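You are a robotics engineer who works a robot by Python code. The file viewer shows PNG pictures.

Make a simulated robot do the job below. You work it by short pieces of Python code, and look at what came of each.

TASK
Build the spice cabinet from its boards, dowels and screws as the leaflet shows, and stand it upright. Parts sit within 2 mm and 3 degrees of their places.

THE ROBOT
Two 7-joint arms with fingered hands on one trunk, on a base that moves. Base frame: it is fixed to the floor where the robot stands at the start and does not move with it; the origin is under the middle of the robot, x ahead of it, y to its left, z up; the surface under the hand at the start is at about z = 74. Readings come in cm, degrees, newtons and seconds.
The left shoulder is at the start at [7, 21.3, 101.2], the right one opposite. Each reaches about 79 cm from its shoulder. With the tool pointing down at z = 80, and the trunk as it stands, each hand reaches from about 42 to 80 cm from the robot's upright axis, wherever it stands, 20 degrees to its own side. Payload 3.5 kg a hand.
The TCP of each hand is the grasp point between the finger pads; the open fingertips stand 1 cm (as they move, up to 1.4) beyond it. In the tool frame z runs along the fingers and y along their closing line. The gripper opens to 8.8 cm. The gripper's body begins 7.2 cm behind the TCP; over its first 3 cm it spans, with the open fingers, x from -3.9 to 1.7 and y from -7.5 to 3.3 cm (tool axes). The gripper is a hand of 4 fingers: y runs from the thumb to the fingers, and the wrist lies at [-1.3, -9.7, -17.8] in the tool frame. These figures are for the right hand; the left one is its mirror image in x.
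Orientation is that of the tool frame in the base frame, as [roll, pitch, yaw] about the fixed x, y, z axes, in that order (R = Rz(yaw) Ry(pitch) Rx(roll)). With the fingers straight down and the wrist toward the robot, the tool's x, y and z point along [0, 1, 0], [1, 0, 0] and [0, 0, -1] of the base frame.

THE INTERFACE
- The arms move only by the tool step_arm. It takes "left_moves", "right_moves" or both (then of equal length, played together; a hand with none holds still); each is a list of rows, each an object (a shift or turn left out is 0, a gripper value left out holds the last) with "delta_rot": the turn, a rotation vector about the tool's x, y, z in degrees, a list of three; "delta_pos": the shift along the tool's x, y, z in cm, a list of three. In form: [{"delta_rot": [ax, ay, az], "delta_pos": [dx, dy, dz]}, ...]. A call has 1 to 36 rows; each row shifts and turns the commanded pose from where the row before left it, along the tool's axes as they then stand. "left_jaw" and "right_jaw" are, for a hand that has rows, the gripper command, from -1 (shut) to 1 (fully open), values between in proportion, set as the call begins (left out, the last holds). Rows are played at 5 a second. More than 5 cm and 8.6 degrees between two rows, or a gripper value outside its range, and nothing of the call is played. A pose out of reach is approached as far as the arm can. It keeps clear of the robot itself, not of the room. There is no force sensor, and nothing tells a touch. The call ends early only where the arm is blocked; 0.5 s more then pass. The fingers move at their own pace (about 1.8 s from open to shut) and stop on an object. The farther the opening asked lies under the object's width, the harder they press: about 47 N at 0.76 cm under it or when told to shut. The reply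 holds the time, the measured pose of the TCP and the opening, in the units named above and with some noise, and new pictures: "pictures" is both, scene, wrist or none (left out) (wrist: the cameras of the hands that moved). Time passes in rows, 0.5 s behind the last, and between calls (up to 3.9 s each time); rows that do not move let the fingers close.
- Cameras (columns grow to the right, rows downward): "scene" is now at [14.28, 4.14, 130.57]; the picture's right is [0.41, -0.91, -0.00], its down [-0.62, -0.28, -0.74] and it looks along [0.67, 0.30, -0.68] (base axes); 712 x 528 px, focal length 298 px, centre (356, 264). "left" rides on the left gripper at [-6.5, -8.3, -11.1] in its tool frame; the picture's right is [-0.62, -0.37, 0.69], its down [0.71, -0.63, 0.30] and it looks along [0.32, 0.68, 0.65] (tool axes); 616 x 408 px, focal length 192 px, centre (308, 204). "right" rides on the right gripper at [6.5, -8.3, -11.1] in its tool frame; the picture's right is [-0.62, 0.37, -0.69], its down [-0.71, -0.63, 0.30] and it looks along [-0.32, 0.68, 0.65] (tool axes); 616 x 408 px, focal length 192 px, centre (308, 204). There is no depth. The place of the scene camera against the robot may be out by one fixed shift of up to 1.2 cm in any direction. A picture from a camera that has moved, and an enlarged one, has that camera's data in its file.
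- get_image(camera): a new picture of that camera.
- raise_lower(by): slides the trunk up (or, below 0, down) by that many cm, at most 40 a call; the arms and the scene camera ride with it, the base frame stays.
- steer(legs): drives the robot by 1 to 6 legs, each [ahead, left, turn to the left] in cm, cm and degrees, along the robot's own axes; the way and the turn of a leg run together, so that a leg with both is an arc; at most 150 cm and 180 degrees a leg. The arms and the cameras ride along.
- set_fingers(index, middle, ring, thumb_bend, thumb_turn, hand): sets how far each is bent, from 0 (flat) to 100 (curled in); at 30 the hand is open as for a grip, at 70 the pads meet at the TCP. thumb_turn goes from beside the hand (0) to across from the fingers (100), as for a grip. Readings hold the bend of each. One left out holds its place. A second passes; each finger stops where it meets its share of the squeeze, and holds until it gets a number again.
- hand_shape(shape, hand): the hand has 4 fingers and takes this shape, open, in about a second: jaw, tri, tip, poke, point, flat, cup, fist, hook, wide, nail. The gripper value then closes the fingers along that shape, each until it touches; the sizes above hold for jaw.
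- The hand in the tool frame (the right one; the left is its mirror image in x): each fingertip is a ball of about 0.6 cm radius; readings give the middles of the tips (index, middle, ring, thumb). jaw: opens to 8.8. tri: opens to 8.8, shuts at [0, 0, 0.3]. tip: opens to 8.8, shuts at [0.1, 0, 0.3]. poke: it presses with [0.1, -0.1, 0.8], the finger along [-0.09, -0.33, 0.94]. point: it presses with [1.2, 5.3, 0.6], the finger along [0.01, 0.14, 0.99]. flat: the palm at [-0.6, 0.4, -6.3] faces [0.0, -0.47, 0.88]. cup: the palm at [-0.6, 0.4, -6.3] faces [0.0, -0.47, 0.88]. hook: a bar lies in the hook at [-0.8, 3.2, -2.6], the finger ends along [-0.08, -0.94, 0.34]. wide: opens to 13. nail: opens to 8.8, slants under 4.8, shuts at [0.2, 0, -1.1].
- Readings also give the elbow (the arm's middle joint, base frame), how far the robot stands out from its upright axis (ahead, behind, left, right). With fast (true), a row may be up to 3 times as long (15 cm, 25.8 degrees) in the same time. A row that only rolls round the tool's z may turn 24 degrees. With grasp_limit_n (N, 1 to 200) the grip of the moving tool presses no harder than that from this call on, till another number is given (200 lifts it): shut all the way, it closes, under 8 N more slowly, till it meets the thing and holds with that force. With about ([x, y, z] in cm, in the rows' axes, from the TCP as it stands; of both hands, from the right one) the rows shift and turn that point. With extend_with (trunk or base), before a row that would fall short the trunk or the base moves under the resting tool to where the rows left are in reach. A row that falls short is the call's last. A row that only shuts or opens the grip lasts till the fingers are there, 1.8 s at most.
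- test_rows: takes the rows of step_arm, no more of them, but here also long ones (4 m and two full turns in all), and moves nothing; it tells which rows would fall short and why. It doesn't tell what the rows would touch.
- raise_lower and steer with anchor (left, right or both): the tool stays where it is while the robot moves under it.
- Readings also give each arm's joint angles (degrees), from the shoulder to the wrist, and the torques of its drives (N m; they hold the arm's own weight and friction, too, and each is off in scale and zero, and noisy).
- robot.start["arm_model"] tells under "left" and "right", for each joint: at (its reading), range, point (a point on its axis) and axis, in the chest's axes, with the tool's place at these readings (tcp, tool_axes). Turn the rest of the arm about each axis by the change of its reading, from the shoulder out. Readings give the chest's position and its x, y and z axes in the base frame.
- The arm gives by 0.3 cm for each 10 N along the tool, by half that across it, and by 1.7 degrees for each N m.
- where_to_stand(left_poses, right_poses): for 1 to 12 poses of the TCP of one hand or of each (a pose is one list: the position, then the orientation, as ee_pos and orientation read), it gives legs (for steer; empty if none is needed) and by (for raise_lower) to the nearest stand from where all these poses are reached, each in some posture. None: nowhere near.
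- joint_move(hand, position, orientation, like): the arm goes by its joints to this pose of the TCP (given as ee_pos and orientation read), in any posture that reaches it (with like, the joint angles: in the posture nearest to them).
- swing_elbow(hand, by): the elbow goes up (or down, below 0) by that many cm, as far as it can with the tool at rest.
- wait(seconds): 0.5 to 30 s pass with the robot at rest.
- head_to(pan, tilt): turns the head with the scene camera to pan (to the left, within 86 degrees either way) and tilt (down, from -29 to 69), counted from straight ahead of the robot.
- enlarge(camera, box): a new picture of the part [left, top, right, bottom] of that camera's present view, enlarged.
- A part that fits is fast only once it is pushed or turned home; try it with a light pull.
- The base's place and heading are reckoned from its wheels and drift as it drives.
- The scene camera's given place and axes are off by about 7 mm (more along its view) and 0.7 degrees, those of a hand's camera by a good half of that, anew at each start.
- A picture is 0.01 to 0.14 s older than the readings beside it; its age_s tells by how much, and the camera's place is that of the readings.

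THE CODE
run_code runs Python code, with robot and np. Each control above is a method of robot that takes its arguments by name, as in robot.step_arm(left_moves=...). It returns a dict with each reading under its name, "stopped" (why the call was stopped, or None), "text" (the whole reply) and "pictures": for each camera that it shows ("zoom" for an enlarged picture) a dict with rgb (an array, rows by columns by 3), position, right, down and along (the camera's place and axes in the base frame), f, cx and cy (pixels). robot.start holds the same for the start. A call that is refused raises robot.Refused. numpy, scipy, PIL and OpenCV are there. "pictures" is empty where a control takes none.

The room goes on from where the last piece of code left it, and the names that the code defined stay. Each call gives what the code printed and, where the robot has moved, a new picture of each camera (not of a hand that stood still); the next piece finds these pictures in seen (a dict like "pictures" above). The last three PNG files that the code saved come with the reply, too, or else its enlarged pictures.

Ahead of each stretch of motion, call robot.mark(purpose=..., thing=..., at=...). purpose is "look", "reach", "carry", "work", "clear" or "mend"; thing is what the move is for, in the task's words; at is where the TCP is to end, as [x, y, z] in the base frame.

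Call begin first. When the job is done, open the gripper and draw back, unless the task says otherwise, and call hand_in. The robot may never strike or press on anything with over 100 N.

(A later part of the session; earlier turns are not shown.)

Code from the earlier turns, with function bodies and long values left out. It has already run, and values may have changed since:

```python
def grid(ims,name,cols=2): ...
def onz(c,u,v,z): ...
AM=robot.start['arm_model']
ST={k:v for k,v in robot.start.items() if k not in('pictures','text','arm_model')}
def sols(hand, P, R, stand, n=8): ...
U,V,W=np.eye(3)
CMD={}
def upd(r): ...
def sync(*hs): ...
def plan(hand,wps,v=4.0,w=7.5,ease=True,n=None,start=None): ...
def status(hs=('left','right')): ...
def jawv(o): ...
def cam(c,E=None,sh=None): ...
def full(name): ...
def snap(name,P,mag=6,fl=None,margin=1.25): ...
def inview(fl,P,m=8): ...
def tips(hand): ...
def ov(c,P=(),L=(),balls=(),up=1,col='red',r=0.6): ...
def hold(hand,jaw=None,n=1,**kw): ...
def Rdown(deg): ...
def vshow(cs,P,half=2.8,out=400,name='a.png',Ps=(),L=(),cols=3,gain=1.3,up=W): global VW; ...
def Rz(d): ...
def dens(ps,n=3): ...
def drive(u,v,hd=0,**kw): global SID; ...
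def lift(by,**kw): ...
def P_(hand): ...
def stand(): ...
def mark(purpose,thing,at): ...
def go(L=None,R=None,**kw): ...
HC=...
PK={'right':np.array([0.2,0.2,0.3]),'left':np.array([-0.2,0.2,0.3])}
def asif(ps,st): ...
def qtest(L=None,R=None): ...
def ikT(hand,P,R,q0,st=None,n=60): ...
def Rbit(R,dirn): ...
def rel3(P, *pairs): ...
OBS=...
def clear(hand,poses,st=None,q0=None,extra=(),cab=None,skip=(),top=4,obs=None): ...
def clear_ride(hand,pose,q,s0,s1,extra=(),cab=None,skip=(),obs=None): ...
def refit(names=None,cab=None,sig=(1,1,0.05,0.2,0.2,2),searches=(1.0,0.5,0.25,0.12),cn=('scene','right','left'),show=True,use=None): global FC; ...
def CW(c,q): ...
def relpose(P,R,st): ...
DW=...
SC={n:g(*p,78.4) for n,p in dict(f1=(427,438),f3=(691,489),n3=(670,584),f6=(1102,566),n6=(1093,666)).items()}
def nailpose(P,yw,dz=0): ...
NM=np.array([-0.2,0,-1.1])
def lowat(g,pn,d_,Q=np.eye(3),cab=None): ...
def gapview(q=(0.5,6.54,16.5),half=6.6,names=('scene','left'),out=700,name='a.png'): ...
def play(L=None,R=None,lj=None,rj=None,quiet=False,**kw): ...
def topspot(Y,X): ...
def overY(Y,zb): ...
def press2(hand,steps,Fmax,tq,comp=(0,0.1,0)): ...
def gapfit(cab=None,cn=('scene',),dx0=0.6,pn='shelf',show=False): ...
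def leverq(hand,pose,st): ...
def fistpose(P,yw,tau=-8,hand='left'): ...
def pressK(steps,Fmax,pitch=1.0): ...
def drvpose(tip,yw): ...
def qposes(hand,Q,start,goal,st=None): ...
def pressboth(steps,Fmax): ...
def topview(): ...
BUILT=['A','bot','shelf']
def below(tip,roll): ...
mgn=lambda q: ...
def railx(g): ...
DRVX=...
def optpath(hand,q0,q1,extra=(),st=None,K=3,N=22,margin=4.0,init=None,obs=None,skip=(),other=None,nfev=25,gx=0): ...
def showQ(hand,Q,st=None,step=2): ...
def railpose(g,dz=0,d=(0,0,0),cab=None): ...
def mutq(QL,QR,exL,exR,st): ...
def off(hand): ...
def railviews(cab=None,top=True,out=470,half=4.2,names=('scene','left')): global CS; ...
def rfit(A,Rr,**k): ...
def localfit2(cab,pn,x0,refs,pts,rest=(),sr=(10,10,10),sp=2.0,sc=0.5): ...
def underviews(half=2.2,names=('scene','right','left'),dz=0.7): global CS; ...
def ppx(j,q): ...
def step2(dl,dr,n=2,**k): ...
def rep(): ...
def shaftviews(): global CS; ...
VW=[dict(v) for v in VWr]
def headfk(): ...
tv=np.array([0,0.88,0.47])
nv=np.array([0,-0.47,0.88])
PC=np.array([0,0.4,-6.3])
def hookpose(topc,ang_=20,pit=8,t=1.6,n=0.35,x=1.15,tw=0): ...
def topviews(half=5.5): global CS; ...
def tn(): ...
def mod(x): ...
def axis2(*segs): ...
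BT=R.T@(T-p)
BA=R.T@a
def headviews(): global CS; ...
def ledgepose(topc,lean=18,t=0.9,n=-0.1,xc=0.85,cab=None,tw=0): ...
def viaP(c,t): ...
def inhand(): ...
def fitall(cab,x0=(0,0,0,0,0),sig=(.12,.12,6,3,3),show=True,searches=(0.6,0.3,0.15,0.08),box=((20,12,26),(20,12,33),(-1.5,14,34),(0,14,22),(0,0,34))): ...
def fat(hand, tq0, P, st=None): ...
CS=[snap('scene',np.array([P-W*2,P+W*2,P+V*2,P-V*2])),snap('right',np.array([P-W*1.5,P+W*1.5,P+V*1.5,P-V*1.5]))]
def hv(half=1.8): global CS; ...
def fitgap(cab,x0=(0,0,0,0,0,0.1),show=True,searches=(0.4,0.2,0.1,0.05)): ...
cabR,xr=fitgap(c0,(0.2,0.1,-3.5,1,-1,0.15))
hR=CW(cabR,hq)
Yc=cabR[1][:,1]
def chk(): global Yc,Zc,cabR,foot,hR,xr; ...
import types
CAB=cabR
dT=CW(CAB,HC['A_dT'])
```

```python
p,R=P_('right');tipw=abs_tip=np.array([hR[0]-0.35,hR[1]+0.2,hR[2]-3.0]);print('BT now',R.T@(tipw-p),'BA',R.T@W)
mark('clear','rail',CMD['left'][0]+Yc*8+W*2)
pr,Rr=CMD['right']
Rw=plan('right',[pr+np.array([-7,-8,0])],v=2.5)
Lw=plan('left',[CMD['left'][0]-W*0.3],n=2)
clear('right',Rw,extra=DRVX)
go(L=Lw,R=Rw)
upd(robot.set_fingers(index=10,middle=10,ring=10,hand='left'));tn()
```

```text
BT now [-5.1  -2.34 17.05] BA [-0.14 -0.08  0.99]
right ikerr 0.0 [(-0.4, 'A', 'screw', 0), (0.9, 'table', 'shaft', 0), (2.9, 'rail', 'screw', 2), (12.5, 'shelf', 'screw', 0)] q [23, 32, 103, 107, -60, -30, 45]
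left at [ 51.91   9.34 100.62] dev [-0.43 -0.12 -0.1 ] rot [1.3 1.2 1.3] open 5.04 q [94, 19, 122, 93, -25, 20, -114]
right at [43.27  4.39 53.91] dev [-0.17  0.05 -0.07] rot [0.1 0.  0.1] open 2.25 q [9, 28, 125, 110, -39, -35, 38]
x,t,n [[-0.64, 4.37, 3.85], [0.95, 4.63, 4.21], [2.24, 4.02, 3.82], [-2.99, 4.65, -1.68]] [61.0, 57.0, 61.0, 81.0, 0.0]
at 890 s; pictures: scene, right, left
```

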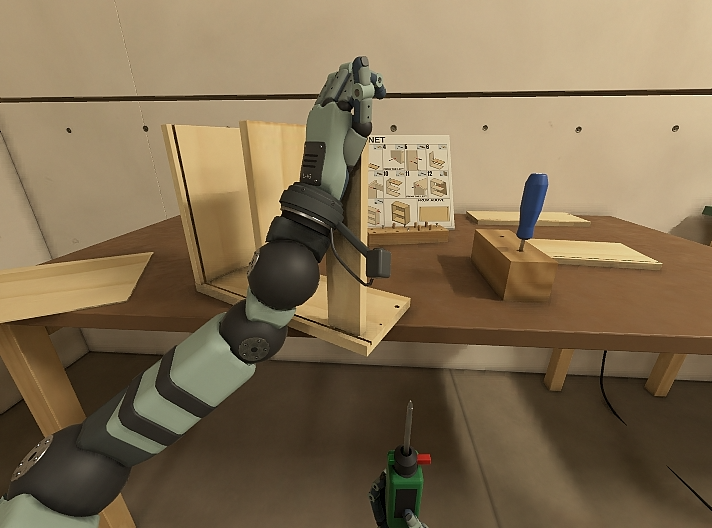

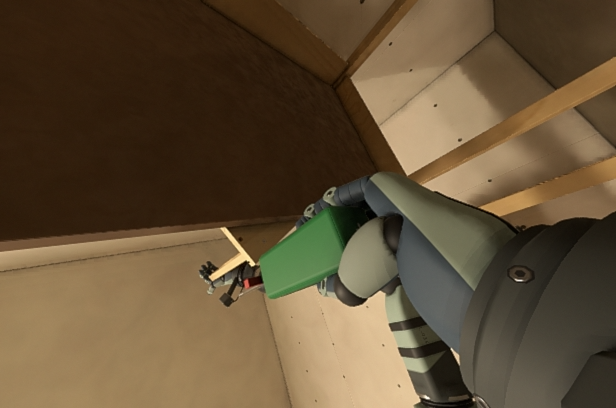

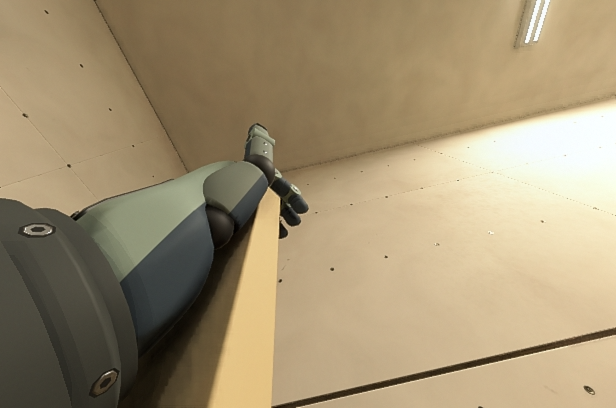

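```python
BT=np.array([-3.9,-1.6,17.4]);BA=np.array([-0.14,-0.08,0.99]);BA/=np.linalg.norm(BA)
DRVX=[(list(BT-BA*13),3.0,'drv'),(list(BT-BA*9.5),3.0,'drv'),(list(BT-BA*4.5),0.6,'shaft'),(list(BT-BA*0.5),0.5,'shaft')]
DRVS=DRVX+[(list(BT+BA*3),0.4,'screw')]
pl,Rl=CMD['left'];pr,Rr=CMD['right']
Lw=plan('left',[pl+Yc*3+W*1.0,pl+Yc*6+W*2.5],v=2);Rw=plan('right',[pr+np.array([-1.5,-5,0])],n=len(Lw))
qL=clear('left',Lw);qR=clear('right',Rw,extra=DRVX)
s0=stand();s1=s0[:3]+(s0[3]+40,)
for dz in range(0,41,8):
    st=s0[:3]+(s0[3]+dz,);clear('right',[(Rw[-1][0]+W*dz,Rr)],st=st,q0=qR,extra=DRVX,top=2);clear('left',[(Lw[-1][0]+W*dz,Rl)],st=st,q0=qL,top=2)
print(qtest(Lw,Rw))
```

```text
left ikerr 0.0 [(-4.2, 'rail', 'hand', 0), (6.5, 'A', 'wrist', 0), (7.2, 'shelf', 'palm2', 0), (10.9, 'table', 'fore', 0)] q [120, 34, 91, 102, -40, 33, -91]
right ikerr 0.0 [(6.5, 'A', 'shaft', 0), (8.8, 'rail', 'shaft', 0), (10.5, 'table', 'drv', 0), (22.0, 'block', 'shaft', 4)] q [19, 41, 105, 113, -62, -33, 48]
right ikerr 0.0 [(10.6, 'A', 'shaft', 0), (11.6, 'table', 'drv', 0)] q [19, 41, 105, 113, -62, -32, 48]
left ikerr 0.0 [(-0.2, 'rail', 'hand', 0), (9.1, 'shelf', 'palm', 0)] q [121, 34, 89, 102, -41, 33, -90]
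right ikerr 0.0 [(8.4, 'A', 'drv', 0), (9.4, 'table', 'drv', 0)] q [19, 41, 105, 113, -62, -32, 48]
left ikerr 0.0 [(3.8, 'rail', 'palm', 0), (9.8, 'shelf', 'palm2', 0)] q [121, 34, 89, 102, -41, 33, -90]
right ikerr 0.0 [(7.7, 'A', 'drv', 0), (9.4, 'rail', 'drv', 0)] q [19, 41, 105, 113, -62, -32, 48]
left ikerr 0.0 [(7.6, 'rail', 'wrist', 0), (11.1, 'shelf', 'wrist', 0)] q [121, 34, 89, 102, -41, 33, -90]
right ikerr 0.0 [(6.7, 'A', 'hand', 0), (8.5, 'table', 'hand', 0)] q [19, 41, 105, 113, -62, -32, 48]
left ikerr 0.0 [(11.5, 'rail', 'wrist', 0), (14.4, 'shelf', 'wrist', 0)] q [121, 34, 89, 102, -41, 33, -90]
right ikerr 0.0 [(7.8, 'A', 'hand', 0), (8.4, 'rail', 'hand', 0)] q [19, 41, 105, 113, -62, -32, 48]
left ikerr 0.0 [(17.6, 'rail', 'wrist', 0), (19.8, 'shelf', 'wrist', 0)] q [121, 34, 89, 102, -41, 33, -90]
right ikerr 0.0 [(8.4, 'rail', 'hand', 0), (11.9, 'A', 'palm', 0)] q [19, 41, 105, 113, -62, -32, 48]
left ikerr 0.0 [(24.7, 'rail', 'wrist', 0), (25.8, 'shelf', 'fore', 0)] q [121, 34, 89, 102, -41, 33, -90]
(True, 'every row is in reach ')
at 890 s; pictures: scene
```

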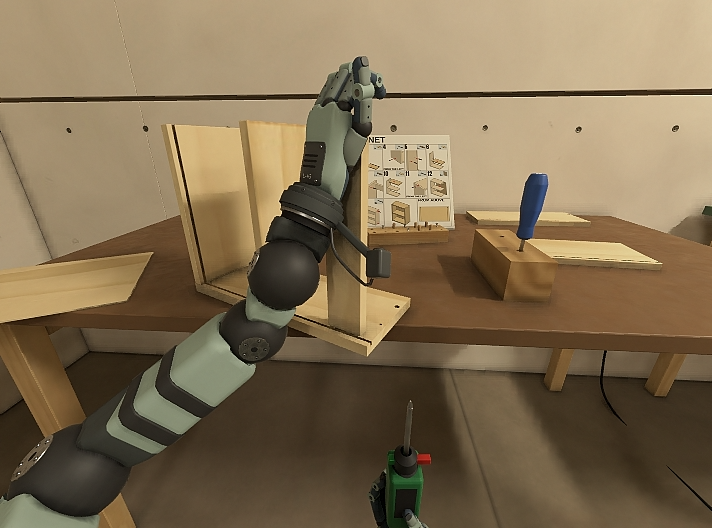

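```python
go(L=Lw,R=Rw);tn()
mark('reach','dowel for the top board',[93,-4.4,82])
lift(40)
upd(robot.head_to(pan=10,tilt=45));status()
```

```text
left at [ 46.68  11.8  103.23] dev [-0.24 -0.25  0.02] rot [-0.  -0.1  0.2] open 3.96 q [97, 25, 124, 103, -23, 27, -109]
right at [41.88 -0.66 53.81] dev [-0.06 -0.01 -0.17] rot [ 0.2 -0.   0.1] open 2.2 q [5, 37, 126, 115, -44, -37, 43]
x,t,n [[-0.8, 8.27, 1.7], [0.86, 9.11, 1.39], [2.62, 8.56, 1.32], [-2.99, 4.65, -1.68]] [11.0, 10.0, 10.0, 88.0, 2.0]
stand [  0.13   7.72   5.01 104.09] None
left at [ 46.76  11.9  143.11] dev [-0.16 -0.15 -0.12] rot [-0.  -0.1  0.1] open 3.88 q [97, 26, 123, 103, -24, 27, -109]
right at [41.84 -0.59 93.79] dev [-0.1   0.06 -0.21] rot [0.1 0.  0. ] open 2.22 q [5, 38, 125, 115, -45, -37, 43]
at 899 s; pictures: scene, right, left
```

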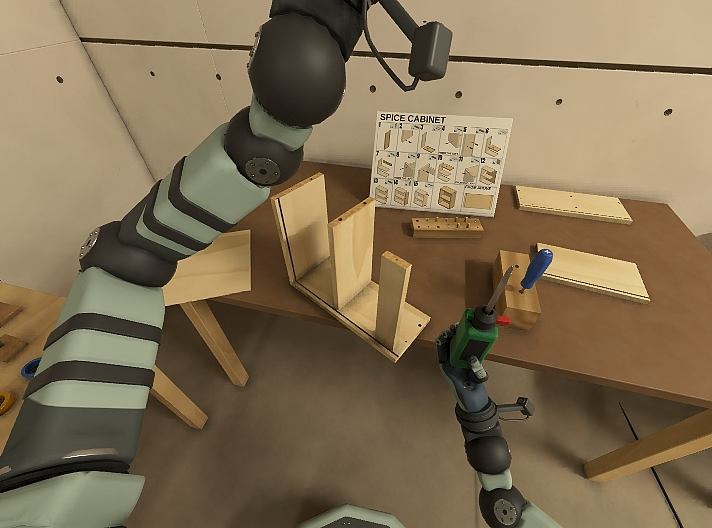

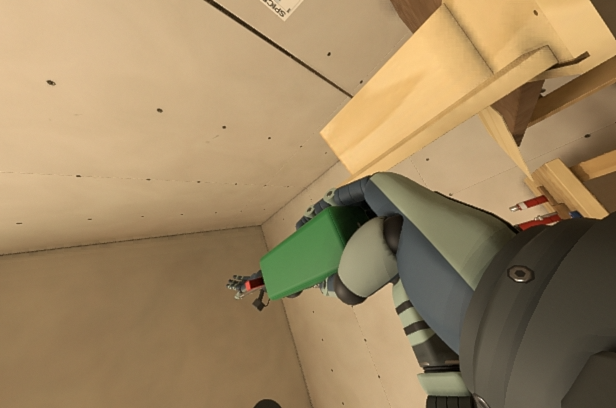

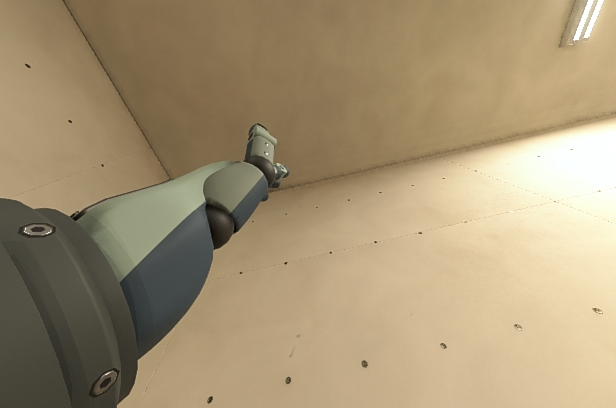

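```python
BUILT.remove('rail')
cabR,xr=fitgap(cabR,xr,searches=(0.9,0.5,0.25,0.1,0.05));BUILT.append('rail');CAB=cabR
```

```text
fit [71.74 35.05 75.75  0.38 -0.03  0.02 -0.05 -0.04 -0.68 -0.15  0.01 -0.09] n 1143 inl 990 edges 57 sd [0.02 0.01 0.04 0.04 0.07 0.04 0.14 0.08 0.39 0.21 0.35 0.1 ] shift 
yaw -25.46 foot [48.14 13.22 75.77] rail Y,Z,twist,roll,tilt,gap [-0.05 -0.04 -0.68 -0.15  0.01 -0.09]
at 899 s; pictures: a.png
```

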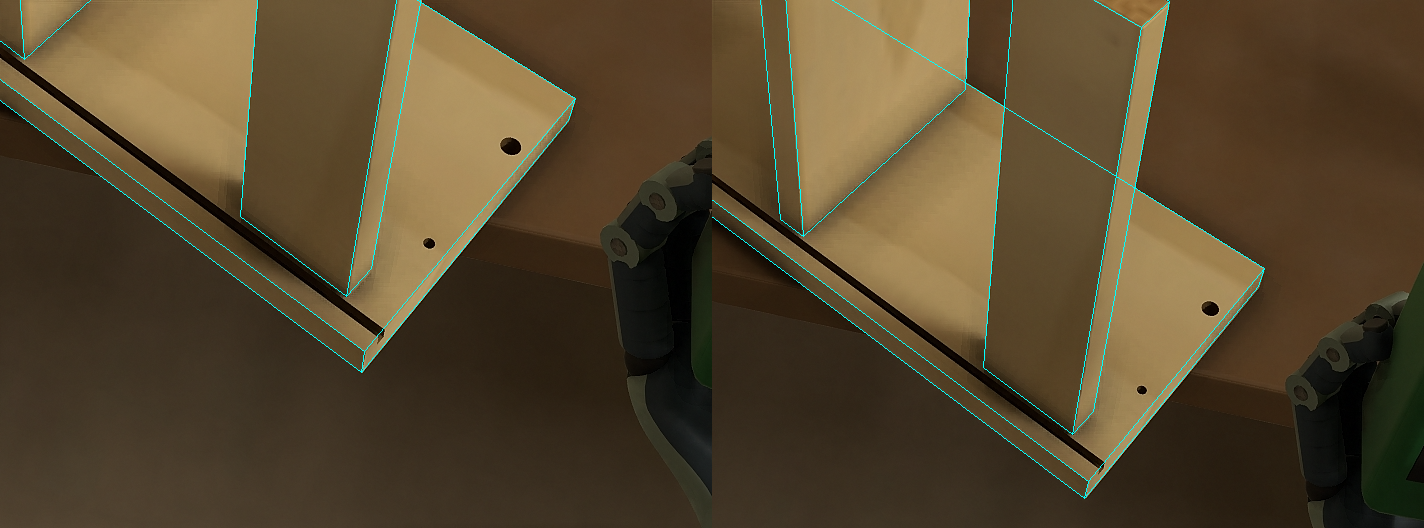

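```python
SP=(27,-24,0,104.1);st=stand()
pk=nailpose(DW['n5']+[-0.5,0.7,0],45)
qpk,e=ikT('left',*pk,[105,0,36,52,60,-7,11],SP);print(qpk.round(),e)
preL=(np.array([82,-2,107.]),Rdown(25))
q=qpk
for p_,R_ in dens([pk,(pk[0]+W*6,pk[1]),preL],4): q,e=ikT('left',p_,R_,q,SP)
qL1=q;print(qL1.round(),e)
gL=asif([preL],SP)[0];print(gL[0])
for P_r,yw in (((42,-28,104),-25),((44,-25,104),-15),((40,-32,104),-35),((46,-28,104),-10)):
    g=relpose(P_r,Rbit(Rdown(yw),-W),st);print(P_r,yw,[(a[0],a[1].astype(int).tolist(),a[2]) for a in sols('right',*g,st,n=6)])
```

```text
[106.   1.  32.  58.  56.  -7.  16.] 1.1299668495549345e-05
[155.  17.  37.  89.  63. -24.  -7.] 7.484122871659277e-07
[ 53.    34.44 106.99]
(42, -28, 104) -25 [(2, [166, 53, 54, 129, 82, -8, 3], array([ 17., -35., 123.]))]
(44, -25, 104) -15 [(6, [159, 53, 60, 125, 78, -7, -5], array([ 19., -34., 122.]))]
(40, -32, 104) -35 []
(46, -28, 104) -10 [(8, [-24, 121, -120, 119, 76, -6, -20], array([ 19., -36., 119.])), (7, [155, 59, 61, 119, 77, -6, -21], array([ 19., -36., 119.]))]
at 899 s; pictures: none, as the robot has not moved
```

```python
for P_r,yw in (((54,-30,102),-10),((56,-30,101),-5),((56,-28,102),10),((58,-30,102),-15)):
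    g=relpose(P_r,Rbit(Rdown(yw),-W),st);print(P_r,yw,[(a[0],a[1].astype(int).tolist(),a[2]) for a in sols('right',*g,st,n=6)])
```

```text
(54, -30, 102) -10 [(19, [147, 53, 54, 101, 65, -4, -31], array([ 23., -34., 120.])), (14, [-39, 125, -117, 100, 70, -1, -33], array([ 24., -34., 118.])), (9, [153, -14, -43, 104, -45, -11, 16], array([ 23.,  -7., 129.])), (5, [165, 7, -16, 106, -9, -17, 1], array([ 19., -16., 132.]))]
(56, -30, 101) -5 [(25, [143, 52, 53, 96, 59, -6, -38], array([ 24., -34., 119.])), (11, [147, -12, -47, 97, -52, -9, 16], array([ 26.,  -7., 128.])), (10, [160, 8, -18, 101, -15, -18, -2], array([ 22., -17., 131.]))]
(56, -28, 102) 10 [(28, [142, 52, 55, 92, 55, -16, -52], array([ 24., -34., 119.])), (21, [-44, 126, -116, 91, 61, -13, -54], array([ 25., -34., 117.])), (19, [151, -2, -37, 93, -51, -18, 2], array([ 25., -12., 129.]))]
(58, -30, 102) -15 [(25, [145, 44, 48, 92, 59, -6, -27], array([ 25., -30., 122.])), (14, [-44, 133, -117, 90, 68, 0, -31], array([ 26., -31., 119.])), (4, [142, -19, -53, 93, -52, -9, 32], array([ 27.,  -4., 126.]))]
at 899 s; pictures: none, as the robot has not moved
```

```python
RIDE_R=((56,-31,101),-5)
gR_=relpose(RIDE_R[0],Rbit(Rdown(RIDE_R[1]),-W),st);qR1,e=ikT('right',*gR_,[143,52,53,96,59,-6,-38],st)
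qR0=np.array(ST['right_joint angles'],float);qL0=np.array(ST['left_joint angles'],float)
QR=optpath('right',qR0,qR1,extra=DRVX,margin=7,init=[[40,55,105,100,-25,-45,55],[88,50,75,85,25,-52,35],[125,48,55,85,55,-30,-5]])
showQ('right',QR,step=3)
QL=optpath('left',qL0,qL1,margin=6)
showQ('left',QL,step=3)
mutq(QL,QR,(),DRVX,st)
```

```text
cost 18.4 [[31, 66, 117, 110, -28, -41, 32], [74, 79, 98, 107, 13, -41, 7], [119, 72, 78, 101, 53, -27, -22]]
[42. -1. 94.] x [ 0.75 -0.64 -0.14] z [ 0.15 -0.03  0.99] el [ 14. -29.  80.] [5, 38, 125, 115, -45, -37, 43]
[44. -2. 95.] x [ 0.75 -0.6   0.28] z [-0.05  0.37  0.93] el [ 18. -35.  86.] [18, 55, 121, 112, -37, -39, 39]
[46. -4. 95.] x [ 0.65 -0.4   0.65] z [-0.22  0.71  0.67] el [ 20. -39.  94.] [36, 69, 114, 109, -24, -41, 30]
[47. -6. 96.] x [ 0.5  -0.1   0.86] z [-0.32  0.9   0.28] el [ 20. -40. 100.] [60, 78, 104, 108, -1, -42, 15]
[49. -9. 97.] x [0.33 0.23 0.92] z [-0.32  0.94 -0.12] el [ 20. -41. 104.] [88, 79, 93, 105, 26, -39, -2]
[ 52. -12.  98.] x [0.17 0.57 0.8 ] z [-0.24  0.81 -0.53] el [ 21. -40. 108.] [114, 74, 81, 102, 49, -30, -19]
[ 55. -15.  99.] x [0.05 0.85 0.52] z [-0.1   0.53 -0.84] el [ 23. -37. 113.] [130, 65, 69, 98, 60, -18, -31]
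[ 59. -18. 101.] x [-0.01  0.99  0.14] z [ 0.08  0.14 -0.99] el [ 24. -34. 118.] [141, 54, 58, 96, 63, -5, -41]
cost 12.4 [[112, 47, 110, 111, 9, 38, -69], [138, 49, 87, 109, 45, 28, -32], [154, 35, 62, 100, 62, 3, -13]]
[ 46.  11. 143.] x [0.64 0.77 0.02] z [ 0.72 -0.6   0.35] el [ 31.  43. 109.] [97, 26, 123, 103, -24, 27, -109]
[ 50.  15. 139.] x [ 0.59  0.81 -0.07] z [ 0.81 -0.58  0.1 ] el [ 27.  48. 112.] [104, 39, 117, 109, -6, 35, -87]
[ 52.  19. 134.] x [ 0.47  0.86 -0.17] z [ 0.86 -0.5  -0.14] el [ 23.  51. 114.] [115, 48, 108, 111, 14, 38, -64]
[ 54.  22. 129.] x [ 0.32  0.92 -0.24] z [ 0.83 -0.39 -0.4 ] el [ 19.  52. 118.] [130, 50, 95, 111, 36, 33, -41]
[ 55.  26. 123.] x [ 0.11  0.96 -0.27] z [ 0.71 -0.27 -0.65] el [ 17.  50. 122.] [144, 46, 80, 107, 52, 21, -24]
[ 55.  29. 118.] x [-0.11  0.97 -0.24] z [ 0.52 -0.14 -0.84] el [ 16.  46. 126.] [153, 38, 65, 102, 60, 7, -14]
[ 54.  31. 112.] x [-0.33  0.93 -0.14] z [ 0.27 -0.05 -0.96] el [ 17.  42. 128.] [156, 27, 51, 95, 63, -8, -9]
[ 53.  34. 107.] x [-0.5   0.87 -0.  ] z [-0.  0. -1.] el [ 19.  37. 129.] [155, 17, 37, 89, 63, -24, -7]
mutual (19.8, 'cam', 'shaft', 2)
at 899 s; pictures: none, as the robot has not moved
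```

```python
wl=qposes('left',QL,CMD['left'],gL);wr=qposes('right',QR,CMD['right'],gR_)
Lw=plan('left',wl);Rw=plan('right',wr);n=max(len(Lw),len(Rw));print(len(Lw),len(Rw))
Lw=plan('left',wl,n=n);Rw=plan('right',wr,n=n)
clear('left',Lw);clear('right',Rw,extra=DRVX)
clear_ride('left',gL,qL1,st,SP);clear_ride('right',gR_,qR1,st,SP,extra=DRVX)
print(qtest(Lw,Rw))
```

```text
19 26
left ikerr 0.0 [(8.8, 'bot', 'tcp', 25), (8.8, 'shelf', 'tcp', 25), (17.2, 'rail', 'cam', 25), (30.3, 'A', 'tcp', 25)] q [154, 18, 40, 88, 65, -23, -8]
right ikerr 0.0 [(2.6, 'block', 'shaft', 24), (2.9, 'blue', 'drv', 25), (6.8, 'rail', 'shaft', 13), (7.8, 'table', 'shaft', 22)] q [139, 55, 60, 95, 64, -4, -41]
left ride [(5.2, 'shelf', 'tcp', 4), (8.8, 'bot', 'tcp', 0), (13.0, 'rail', 'upper', 12), (16.8, 'leaf', 'hand', 13)]
right ride [(2.6, 'block', 'shaft', 0), (2.9, 'blue', 'drv', 0), (7.6, 'top', 'shaft', 10), (9.1, 'table', 'shaft', 13)]
(True, 'every row is in reach ')
at 899 s; pictures: scene
```

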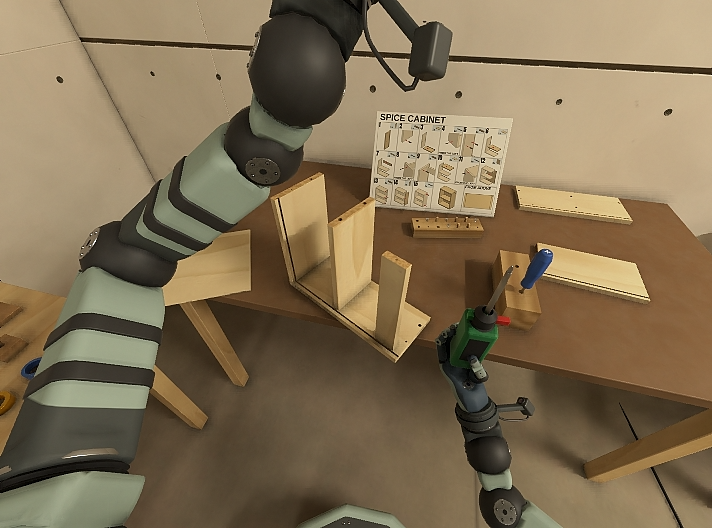

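```python
RIDE_R=((54,-39,103),-10)
gR_=relpose(RIDE_R[0],Rbit(Rdown(RIDE_R[1]),-W),st);qR1,e=ikT('right',*gR_,qR1,st);print(qR1.round(),e)
QR=optpath('right',qR0,qR1,extra=DRVX,margin=8,init=[[31, 66, 117, 110, -28, -41, 32], [74, 79, 98, 107, 13, -41, 7], [119, 72, 78, 101, 53, -27, -22]])
gL=(gL[0]+W*1.5,gL[1])
wl=qposes('left',QL,CMD['left'],gL);wr=qposes('right',QR,CMD['right'],gR_)
n=len(plan('right',wr));Lw=plan('left',wl,n=n);Rw=plan('right',wr,n=n)
clear('left',Lw);clear('right',Rw,extra=DRVX)
clear_ride('right',gR_,qR1,st,SP,extra=DRVX)
ok,msg=qtest(Lw,Rw);print(msg)
if ok:
    upd(robot.hand_shape(shape='nail',hand='left'))
    play(L=Lw,R=Rw,lj=jawv(1.9))
```

```text
[146.  61.  57.  89.  70.  -6. -50.] 5.5331058999944e-07
cost 19.3 [[30, 69, 117, 109, -30, -42, 35], [76, 83, 99, 104, 15, -44, 7], [122, 76, 78, 95, 60, -29, -28]]
left ikerr 0.0 [(9.8, 'bot', 'tcp', 25), (9.8, 'shelf', 'tcp', 25), (18.5, 'rail', 'cam', 25), (31.8, 'A', 'tcp', 25)] q [155, 17, 39, 86, 66, -25, -10]
right ikerr 0.0 [(6.7, 'block', 'shaft', 22), (7.8, 'blue', 'drv', 22), (7.8, 'rail', 'shaft', 10), (9.5, 'table', 'shaft', 22)] q [145, 62, 59, 89, 70, -6, -50]
right ride [(10.0, 'blue', 'drv', 0), (10.4, 'block', 'shaft', 0), (11.0, 'top', 'shaft', 8), (11.1, 'table', 'shaft', 13)]
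every row is in reach 
left at [ 52.86  34.4  108.49] dev [-0.14 -0.04 -0.  ] rot [ 0.1 -0.   0.1] open 1.95 q [146, 23, 58, 82, 82, -15, -16]
right at [ 57.25 -26.46 102.72] dev [-0.08 -0.04 -0.28] rot [0.2 0.3 0.3] open 2.2 q [129, 65, 83, 87, 80, 1, -55]
at 906 s; pictures: scene, right, left
```

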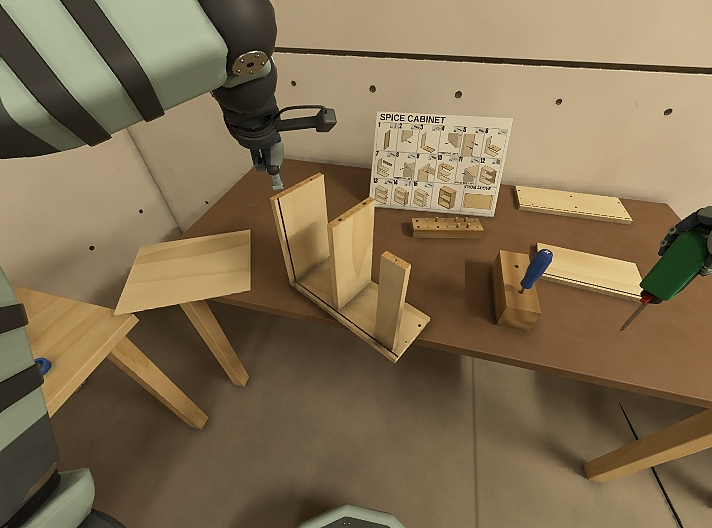

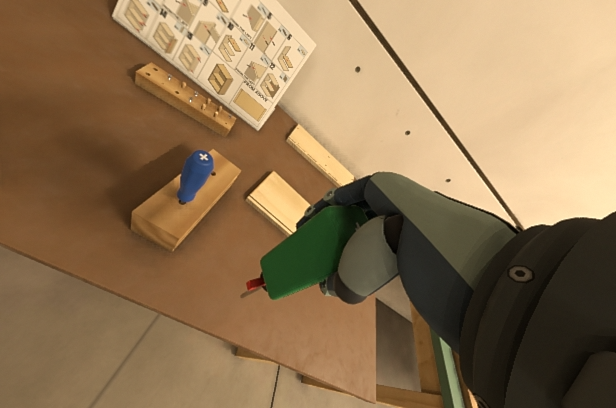

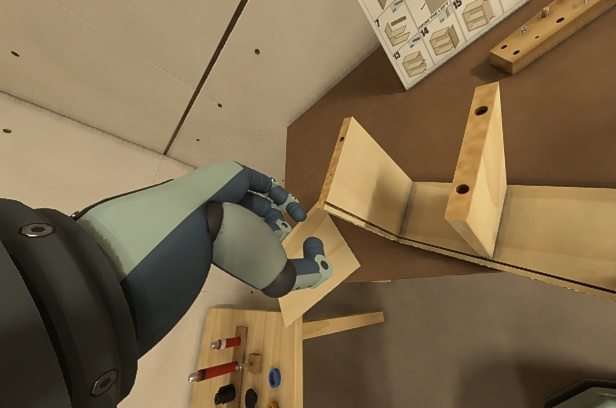

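```python
drive(27,-24,0)
upd(robot.head_to(pan=25,tilt=45));status()
c=snap('scene',np.array([[91,10,77],[97,10,79],[91,-9,77],[97,-9,79]]));cl=snap('left',np.array([[91,10,77],[97,10,79],[91,-9,77],[97,-9,79]]))
names=['f2','f4','n4','f5','n5']
grid([ov(c,[DW[k] for k in names]+[SC[k] for k in ('f1','f3','n3','f6')]),ov(cl,[DW[k] for k in names])],'a.png',2)
```

```text
stand [ 26.84 -23.49   0.21 104.01] None
left at [ 81.82  -1.61 108.53] dev [ 0.07 -0.32  0.04] rot [ 0.1 -0.  -0. ] open 1.95 q [146, 23, 58, 82, 82, -15, -16]
right at [ 81.04 -62.6  102.59] dev [ 0.06 -0.32 -0.41] rot [0.3 0.3 0.1] open 2.12 q [129, 65, 83, 87, 80, 1, -55]
at 911 s; pictures: scene, right, left, a.png
```

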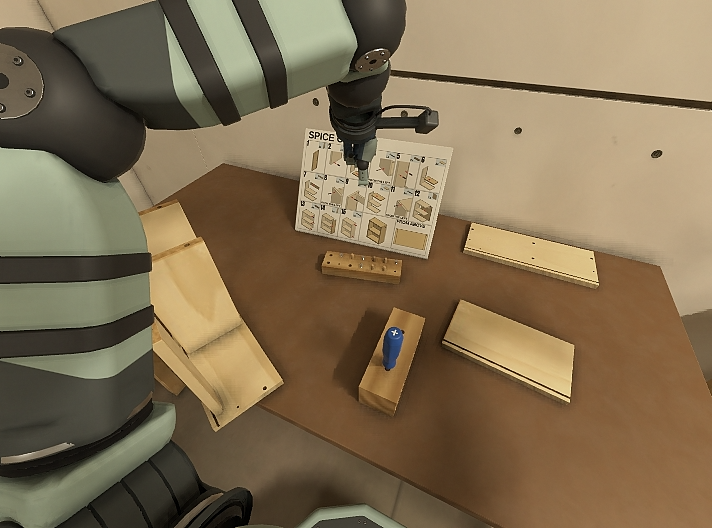

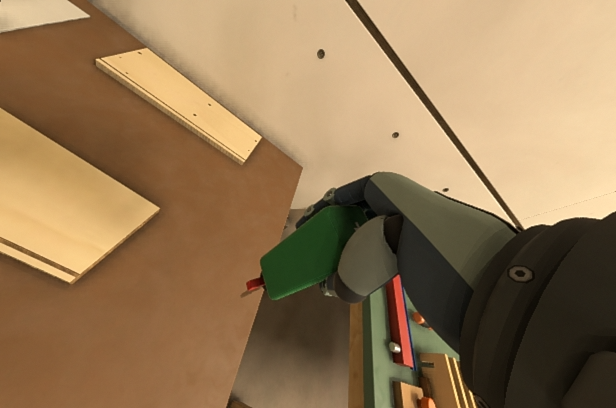

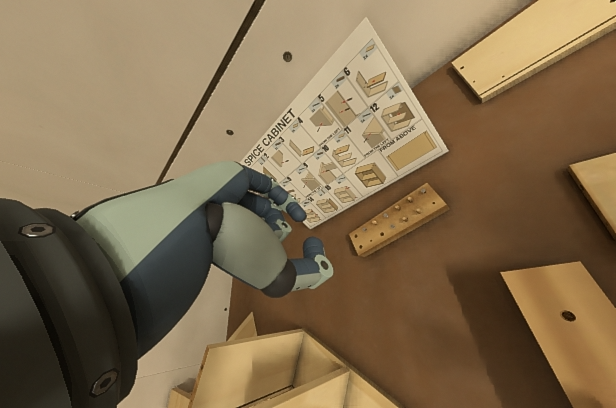

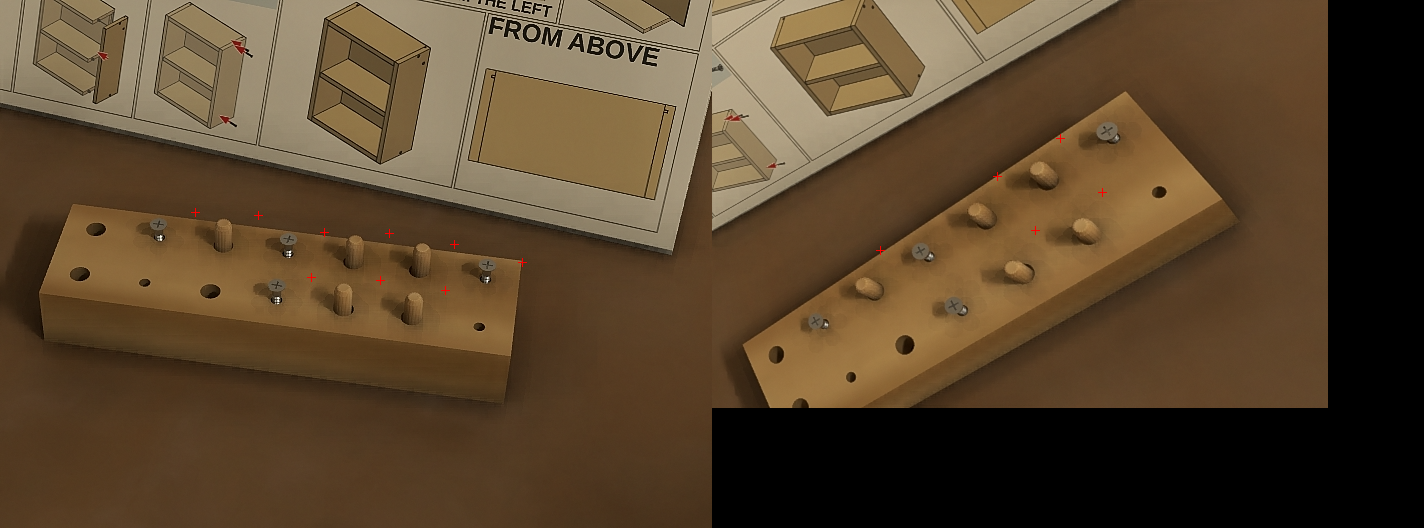

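```python
pxs={'f2':((224,223),(866,285)),'f4':((355,239),(980,212)),'n4':((343,288),(1016,270)),'f5':((423,247),(1044,172)),'n5':((414,297),(1086,228))}
for k,(a,b) in pxs.items():
    A1=onz(cam(c),*a,78.7);A2=onz(cam(cl),b[0]-712,b[1],78.7);print(k,A1,A2,A2-DW[k]);DW[k]=A2
for k,(a,b) in {'f1':((158,225),(817,321)),'f3':((288,240),(920,251)),'n3':((277,286),(954,305)),'f6':((488,265),(1107,130))}.items():
    A1=onz(cam(c),*a,78.4);A2=onz(cam(cl),b[0]-712,b[1],78.4);print(k,A1,A2,A2-SC[k]);SC[k]=A2
c1=refit(cab=(CAB[0]+[-0.5,0.7,0],CAB[1]),cn=('scene',),sig=(2,2,.3,.3,.3,2),searches=(1.5,0.8,0.4,0.2,0.1));print(c1[0]-CAB[0])
```

```text
f2 [92.84  6.24 78.7 ] [92.57  6.11 78.7 ] [-1.39  1.09  0.  ]
f4 [94.38  0.45 78.7 ] [94.06  0.3  78.7 ] [-1.29  1.13  0.  ]
n4 [91.3  -0.28 78.7 ] [91.06 -0.36 78.7 ] [-1.39  1.22 -0.  ]
f5 [95.19 -2.5  78.7 ] [94.78 -2.64 78.7 ] [-1.19  1.05 -0.  ]
n5 [92.1  -3.29 78.7 ] [91.84 -3.39 78.7 ] [-1.2  1.   0. ]
f1 [91.73  9.05 78.4 ] [91.76  9.05 78.4 ] [-1.45  1.21  0.  ]
f3 [93.34  3.27 78.4 ] [93.4   3.38 78.4 ] [-1.08  1.39  0.  ]
n3 [90.46  2.5  78.4 ] [90.51  2.59 78.4 ] [-1.07  1.25  0.  ]
f6 [95.64 -5.44 78.4 ] [95.68 -5.34 78.4 ] [-0.76  1.42  0.  ]
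fit [71.28 35.03 75.9   0.12 -0.01  0.14] n 419 inl 320 edges 22 sd [0.02 0.02 0.03 0.05 0.04 0.03] shift 
yaw -25.32
[-0.46 -0.02  0.14]
at 911 s; pictures: a.png
```

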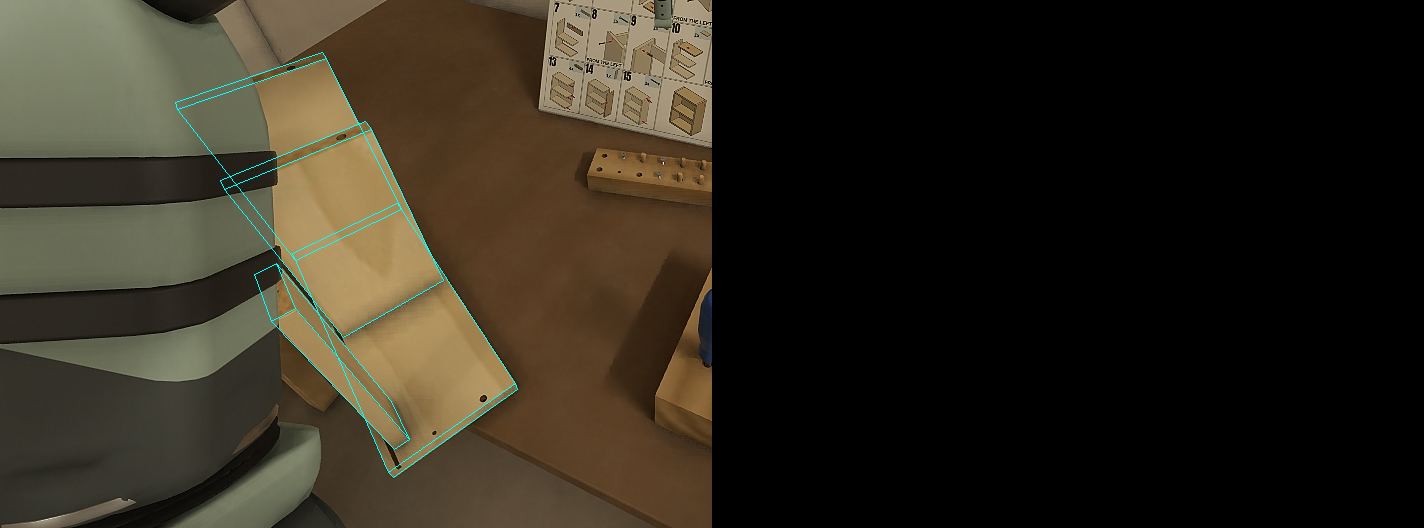

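```python
CAB=c1;sync('left','right') if False else None
tgt=DW['n5']+[0.05,0.03,0]
Lw=plan('left',[(np.array([90,-3.0,92]),Rdown(40)),nailpose(tgt,45,2.2)])
clear('left',Lw)
mark('reach','dowel for the top board',nailpose(tgt,45)[0])
go(L=Lw)
def pickview(P,hand='left',half=2.8):
    global CS
    CS=[snap(n,np.array([P+U*3,P-U*3,P+V*3,P-V*3,P+W*3])) for n in (hand,'scene')]
    vshow(CS,P+W*0.8,half=half,out=600)
    tp=tips(hand)[[0,3]];m=tp.mean(0)
    grid([ov(dict(v,rgb=np.clip(v['rgb']*1.3,0,255).astype(np.uint8)),P=[P],balls=tp,L=[np.array([m,[m[0],m[1],P[2]]])]) for v in VW],'a.png',2);print('tips',tp,'mid',m)
pickview(tgt)
```

```text
left ikerr 0.0 [(-0.6, 'rack', 'tcp', 9), (4.1, 'table', 'tcp', 9), (5.8, 'leaf', 'hand', 9), (8.4, 'blue', 'fore', 9)] q [111, -1, 28, 62, 54, -11, 20]
left at [91.72 -3.45 79.06] dev [-0.03 -0.23 -0.09] rot [0.2 0.2 0. ] open 1.95 q [108, 3, 38, 60, 62, -4, 14]
tips [[93.01 -2.46 80.06]
 [90.8  -4.7  80.29]] mid [91.91 -3.58 80.17]
at 914 s; pictures: scene, left, a.png
```

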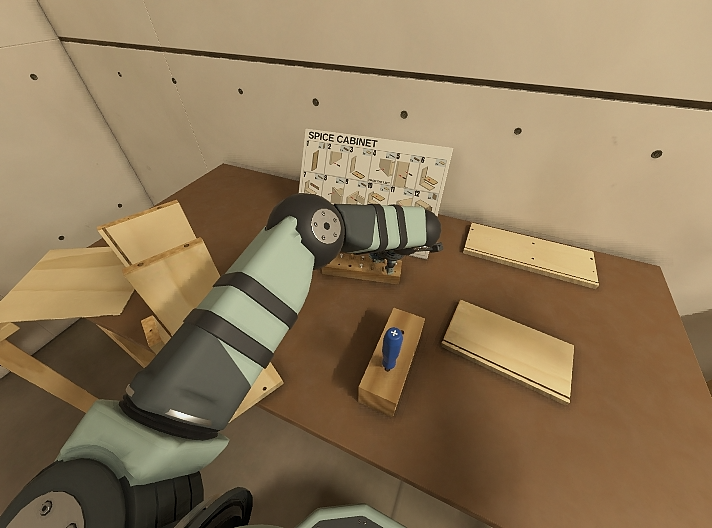

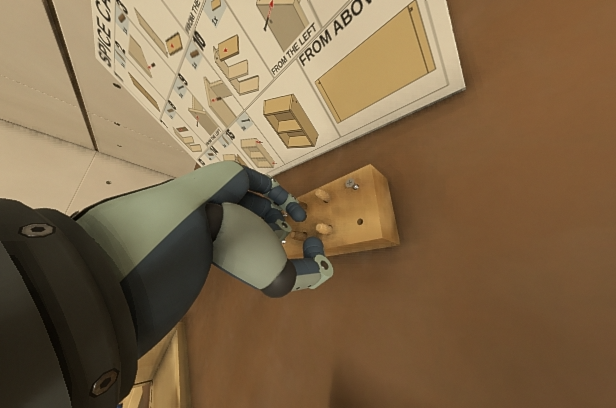

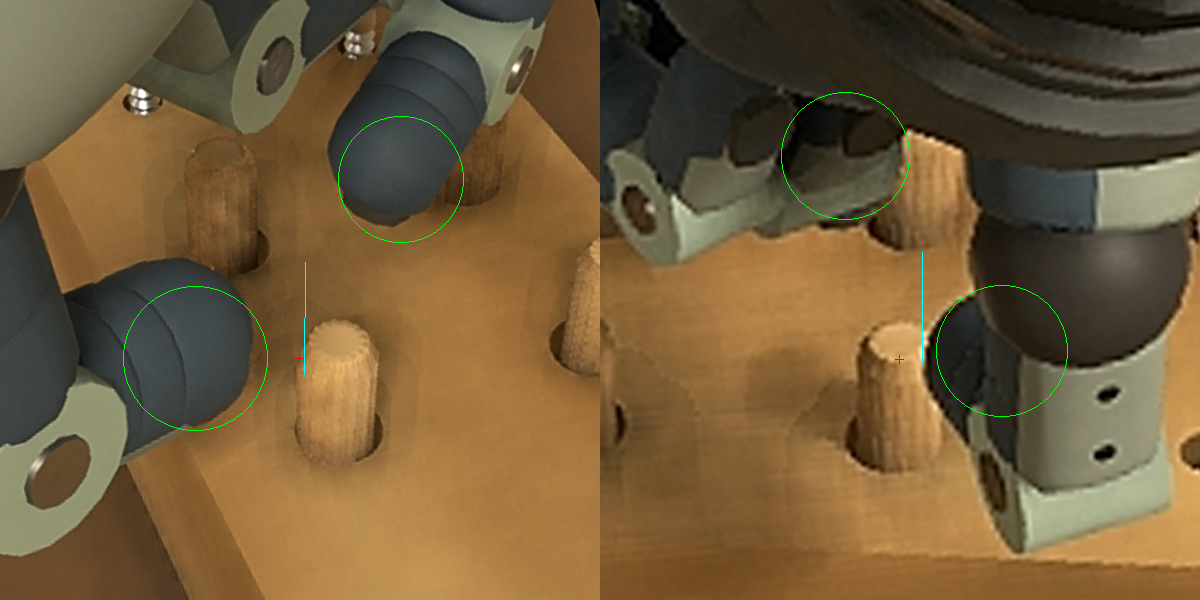

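```python
d=rel3(tgt,((293,355),(341,340)),((908,368),(897,340)))
p,R=CMD['left'];d[2]=0
go(L=plan('left',[p+d-W*0.5,p+d-W*2.15],v=1.0))
pickview(tgt+d)
```

```text
rel [ 0.51  0.28 -0.17] res [-0.01  0.02 -0.01 -0.02]
left at [92.29 -3.19 77.  ] dev [ 0.03 -0.26 -0.  ] rot [0.2 0.2 0. ] open 1.95 q [105, 2, 36, 56, 60, -4, 13]
tips [[93.58 -2.2  78.  ]
 [91.37 -4.44 78.23]] mid [92.48 -3.32 78.11]
at 915 s; pictures: scene, left, a.png
```

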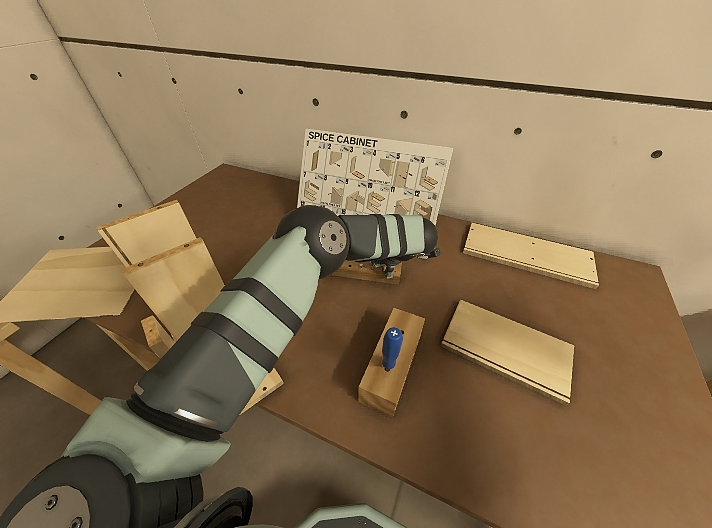

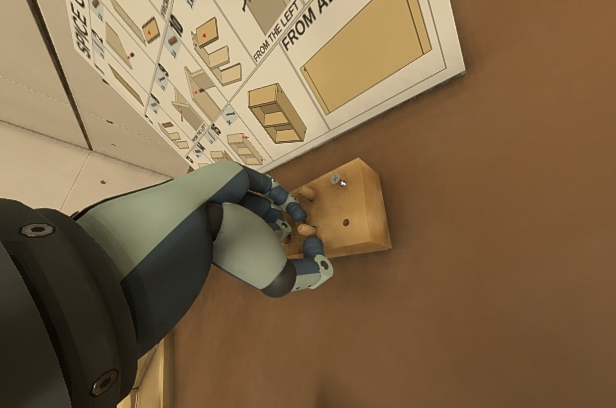

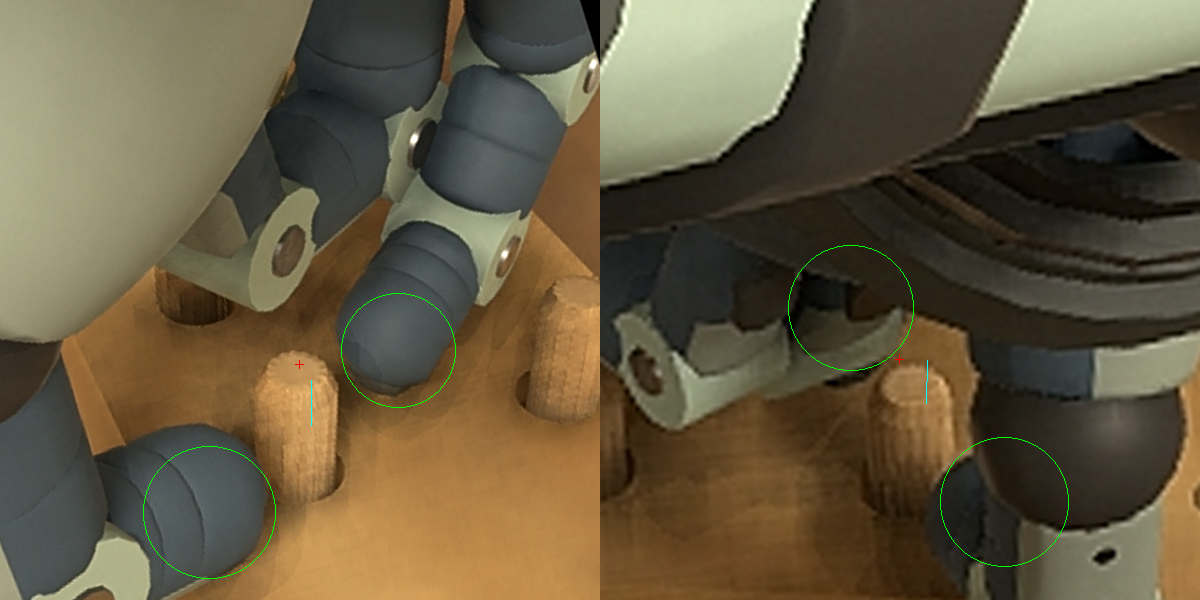

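```python
hold('left',-1,n=1,grasp_limit_n=5);print(ST['left_fingertips'])
mark('carry','dowel for the top board',CW(CAB,HC['A_dT'])+W*1.5)
p,R=CMD['left']
play(L=[(p+W*z,R) for z in (0.6,1.3,2.1,2.9,3.8)]);print(ST['left_fingertips'])
def dowview(hand='left',names=('left','scene'),half=2.8):
    global CS
    p,R=P_(hand);P=p+R@np.array([0,0,-0.3])
    CS=[snap(n,np.array([P+U*3,P-U*3,P+V*3,P-V*3,P+W*3,P-W*3])) for n in names if inview(full(n),P,0)]
    vshow(CS,P,half=half,out=600)
dowview()
```

```text
left at [92.29 -3.16 77.  ] dev [ 0.03 -0.23 -0.  ] rot [0.3 0.3 0. ] open 0.46 q [105, 2, 36, 56, 60, -4, 13]
[[-0.35, 0.7, -0.97], [0.71, -0.29, -4.0], [2.04, -0.63, -4.8], [-0.24, -1.1, -1.15]]
left at [92.3  -3.12 80.88] dev [ 0.05 -0.18  0.08] rot [ 0.2  0.2 -0.1] open 0.4 q [110, 2, 37, 59, 62, -7, 12]
[[-0.24, 0.64, -1.03], [0.63, -0.21, -4.84], [2.09, -0.46, -5.36], [-0.17, -1.09, -1.18]]
at 918 s; pictures: scene, left, a.png
```

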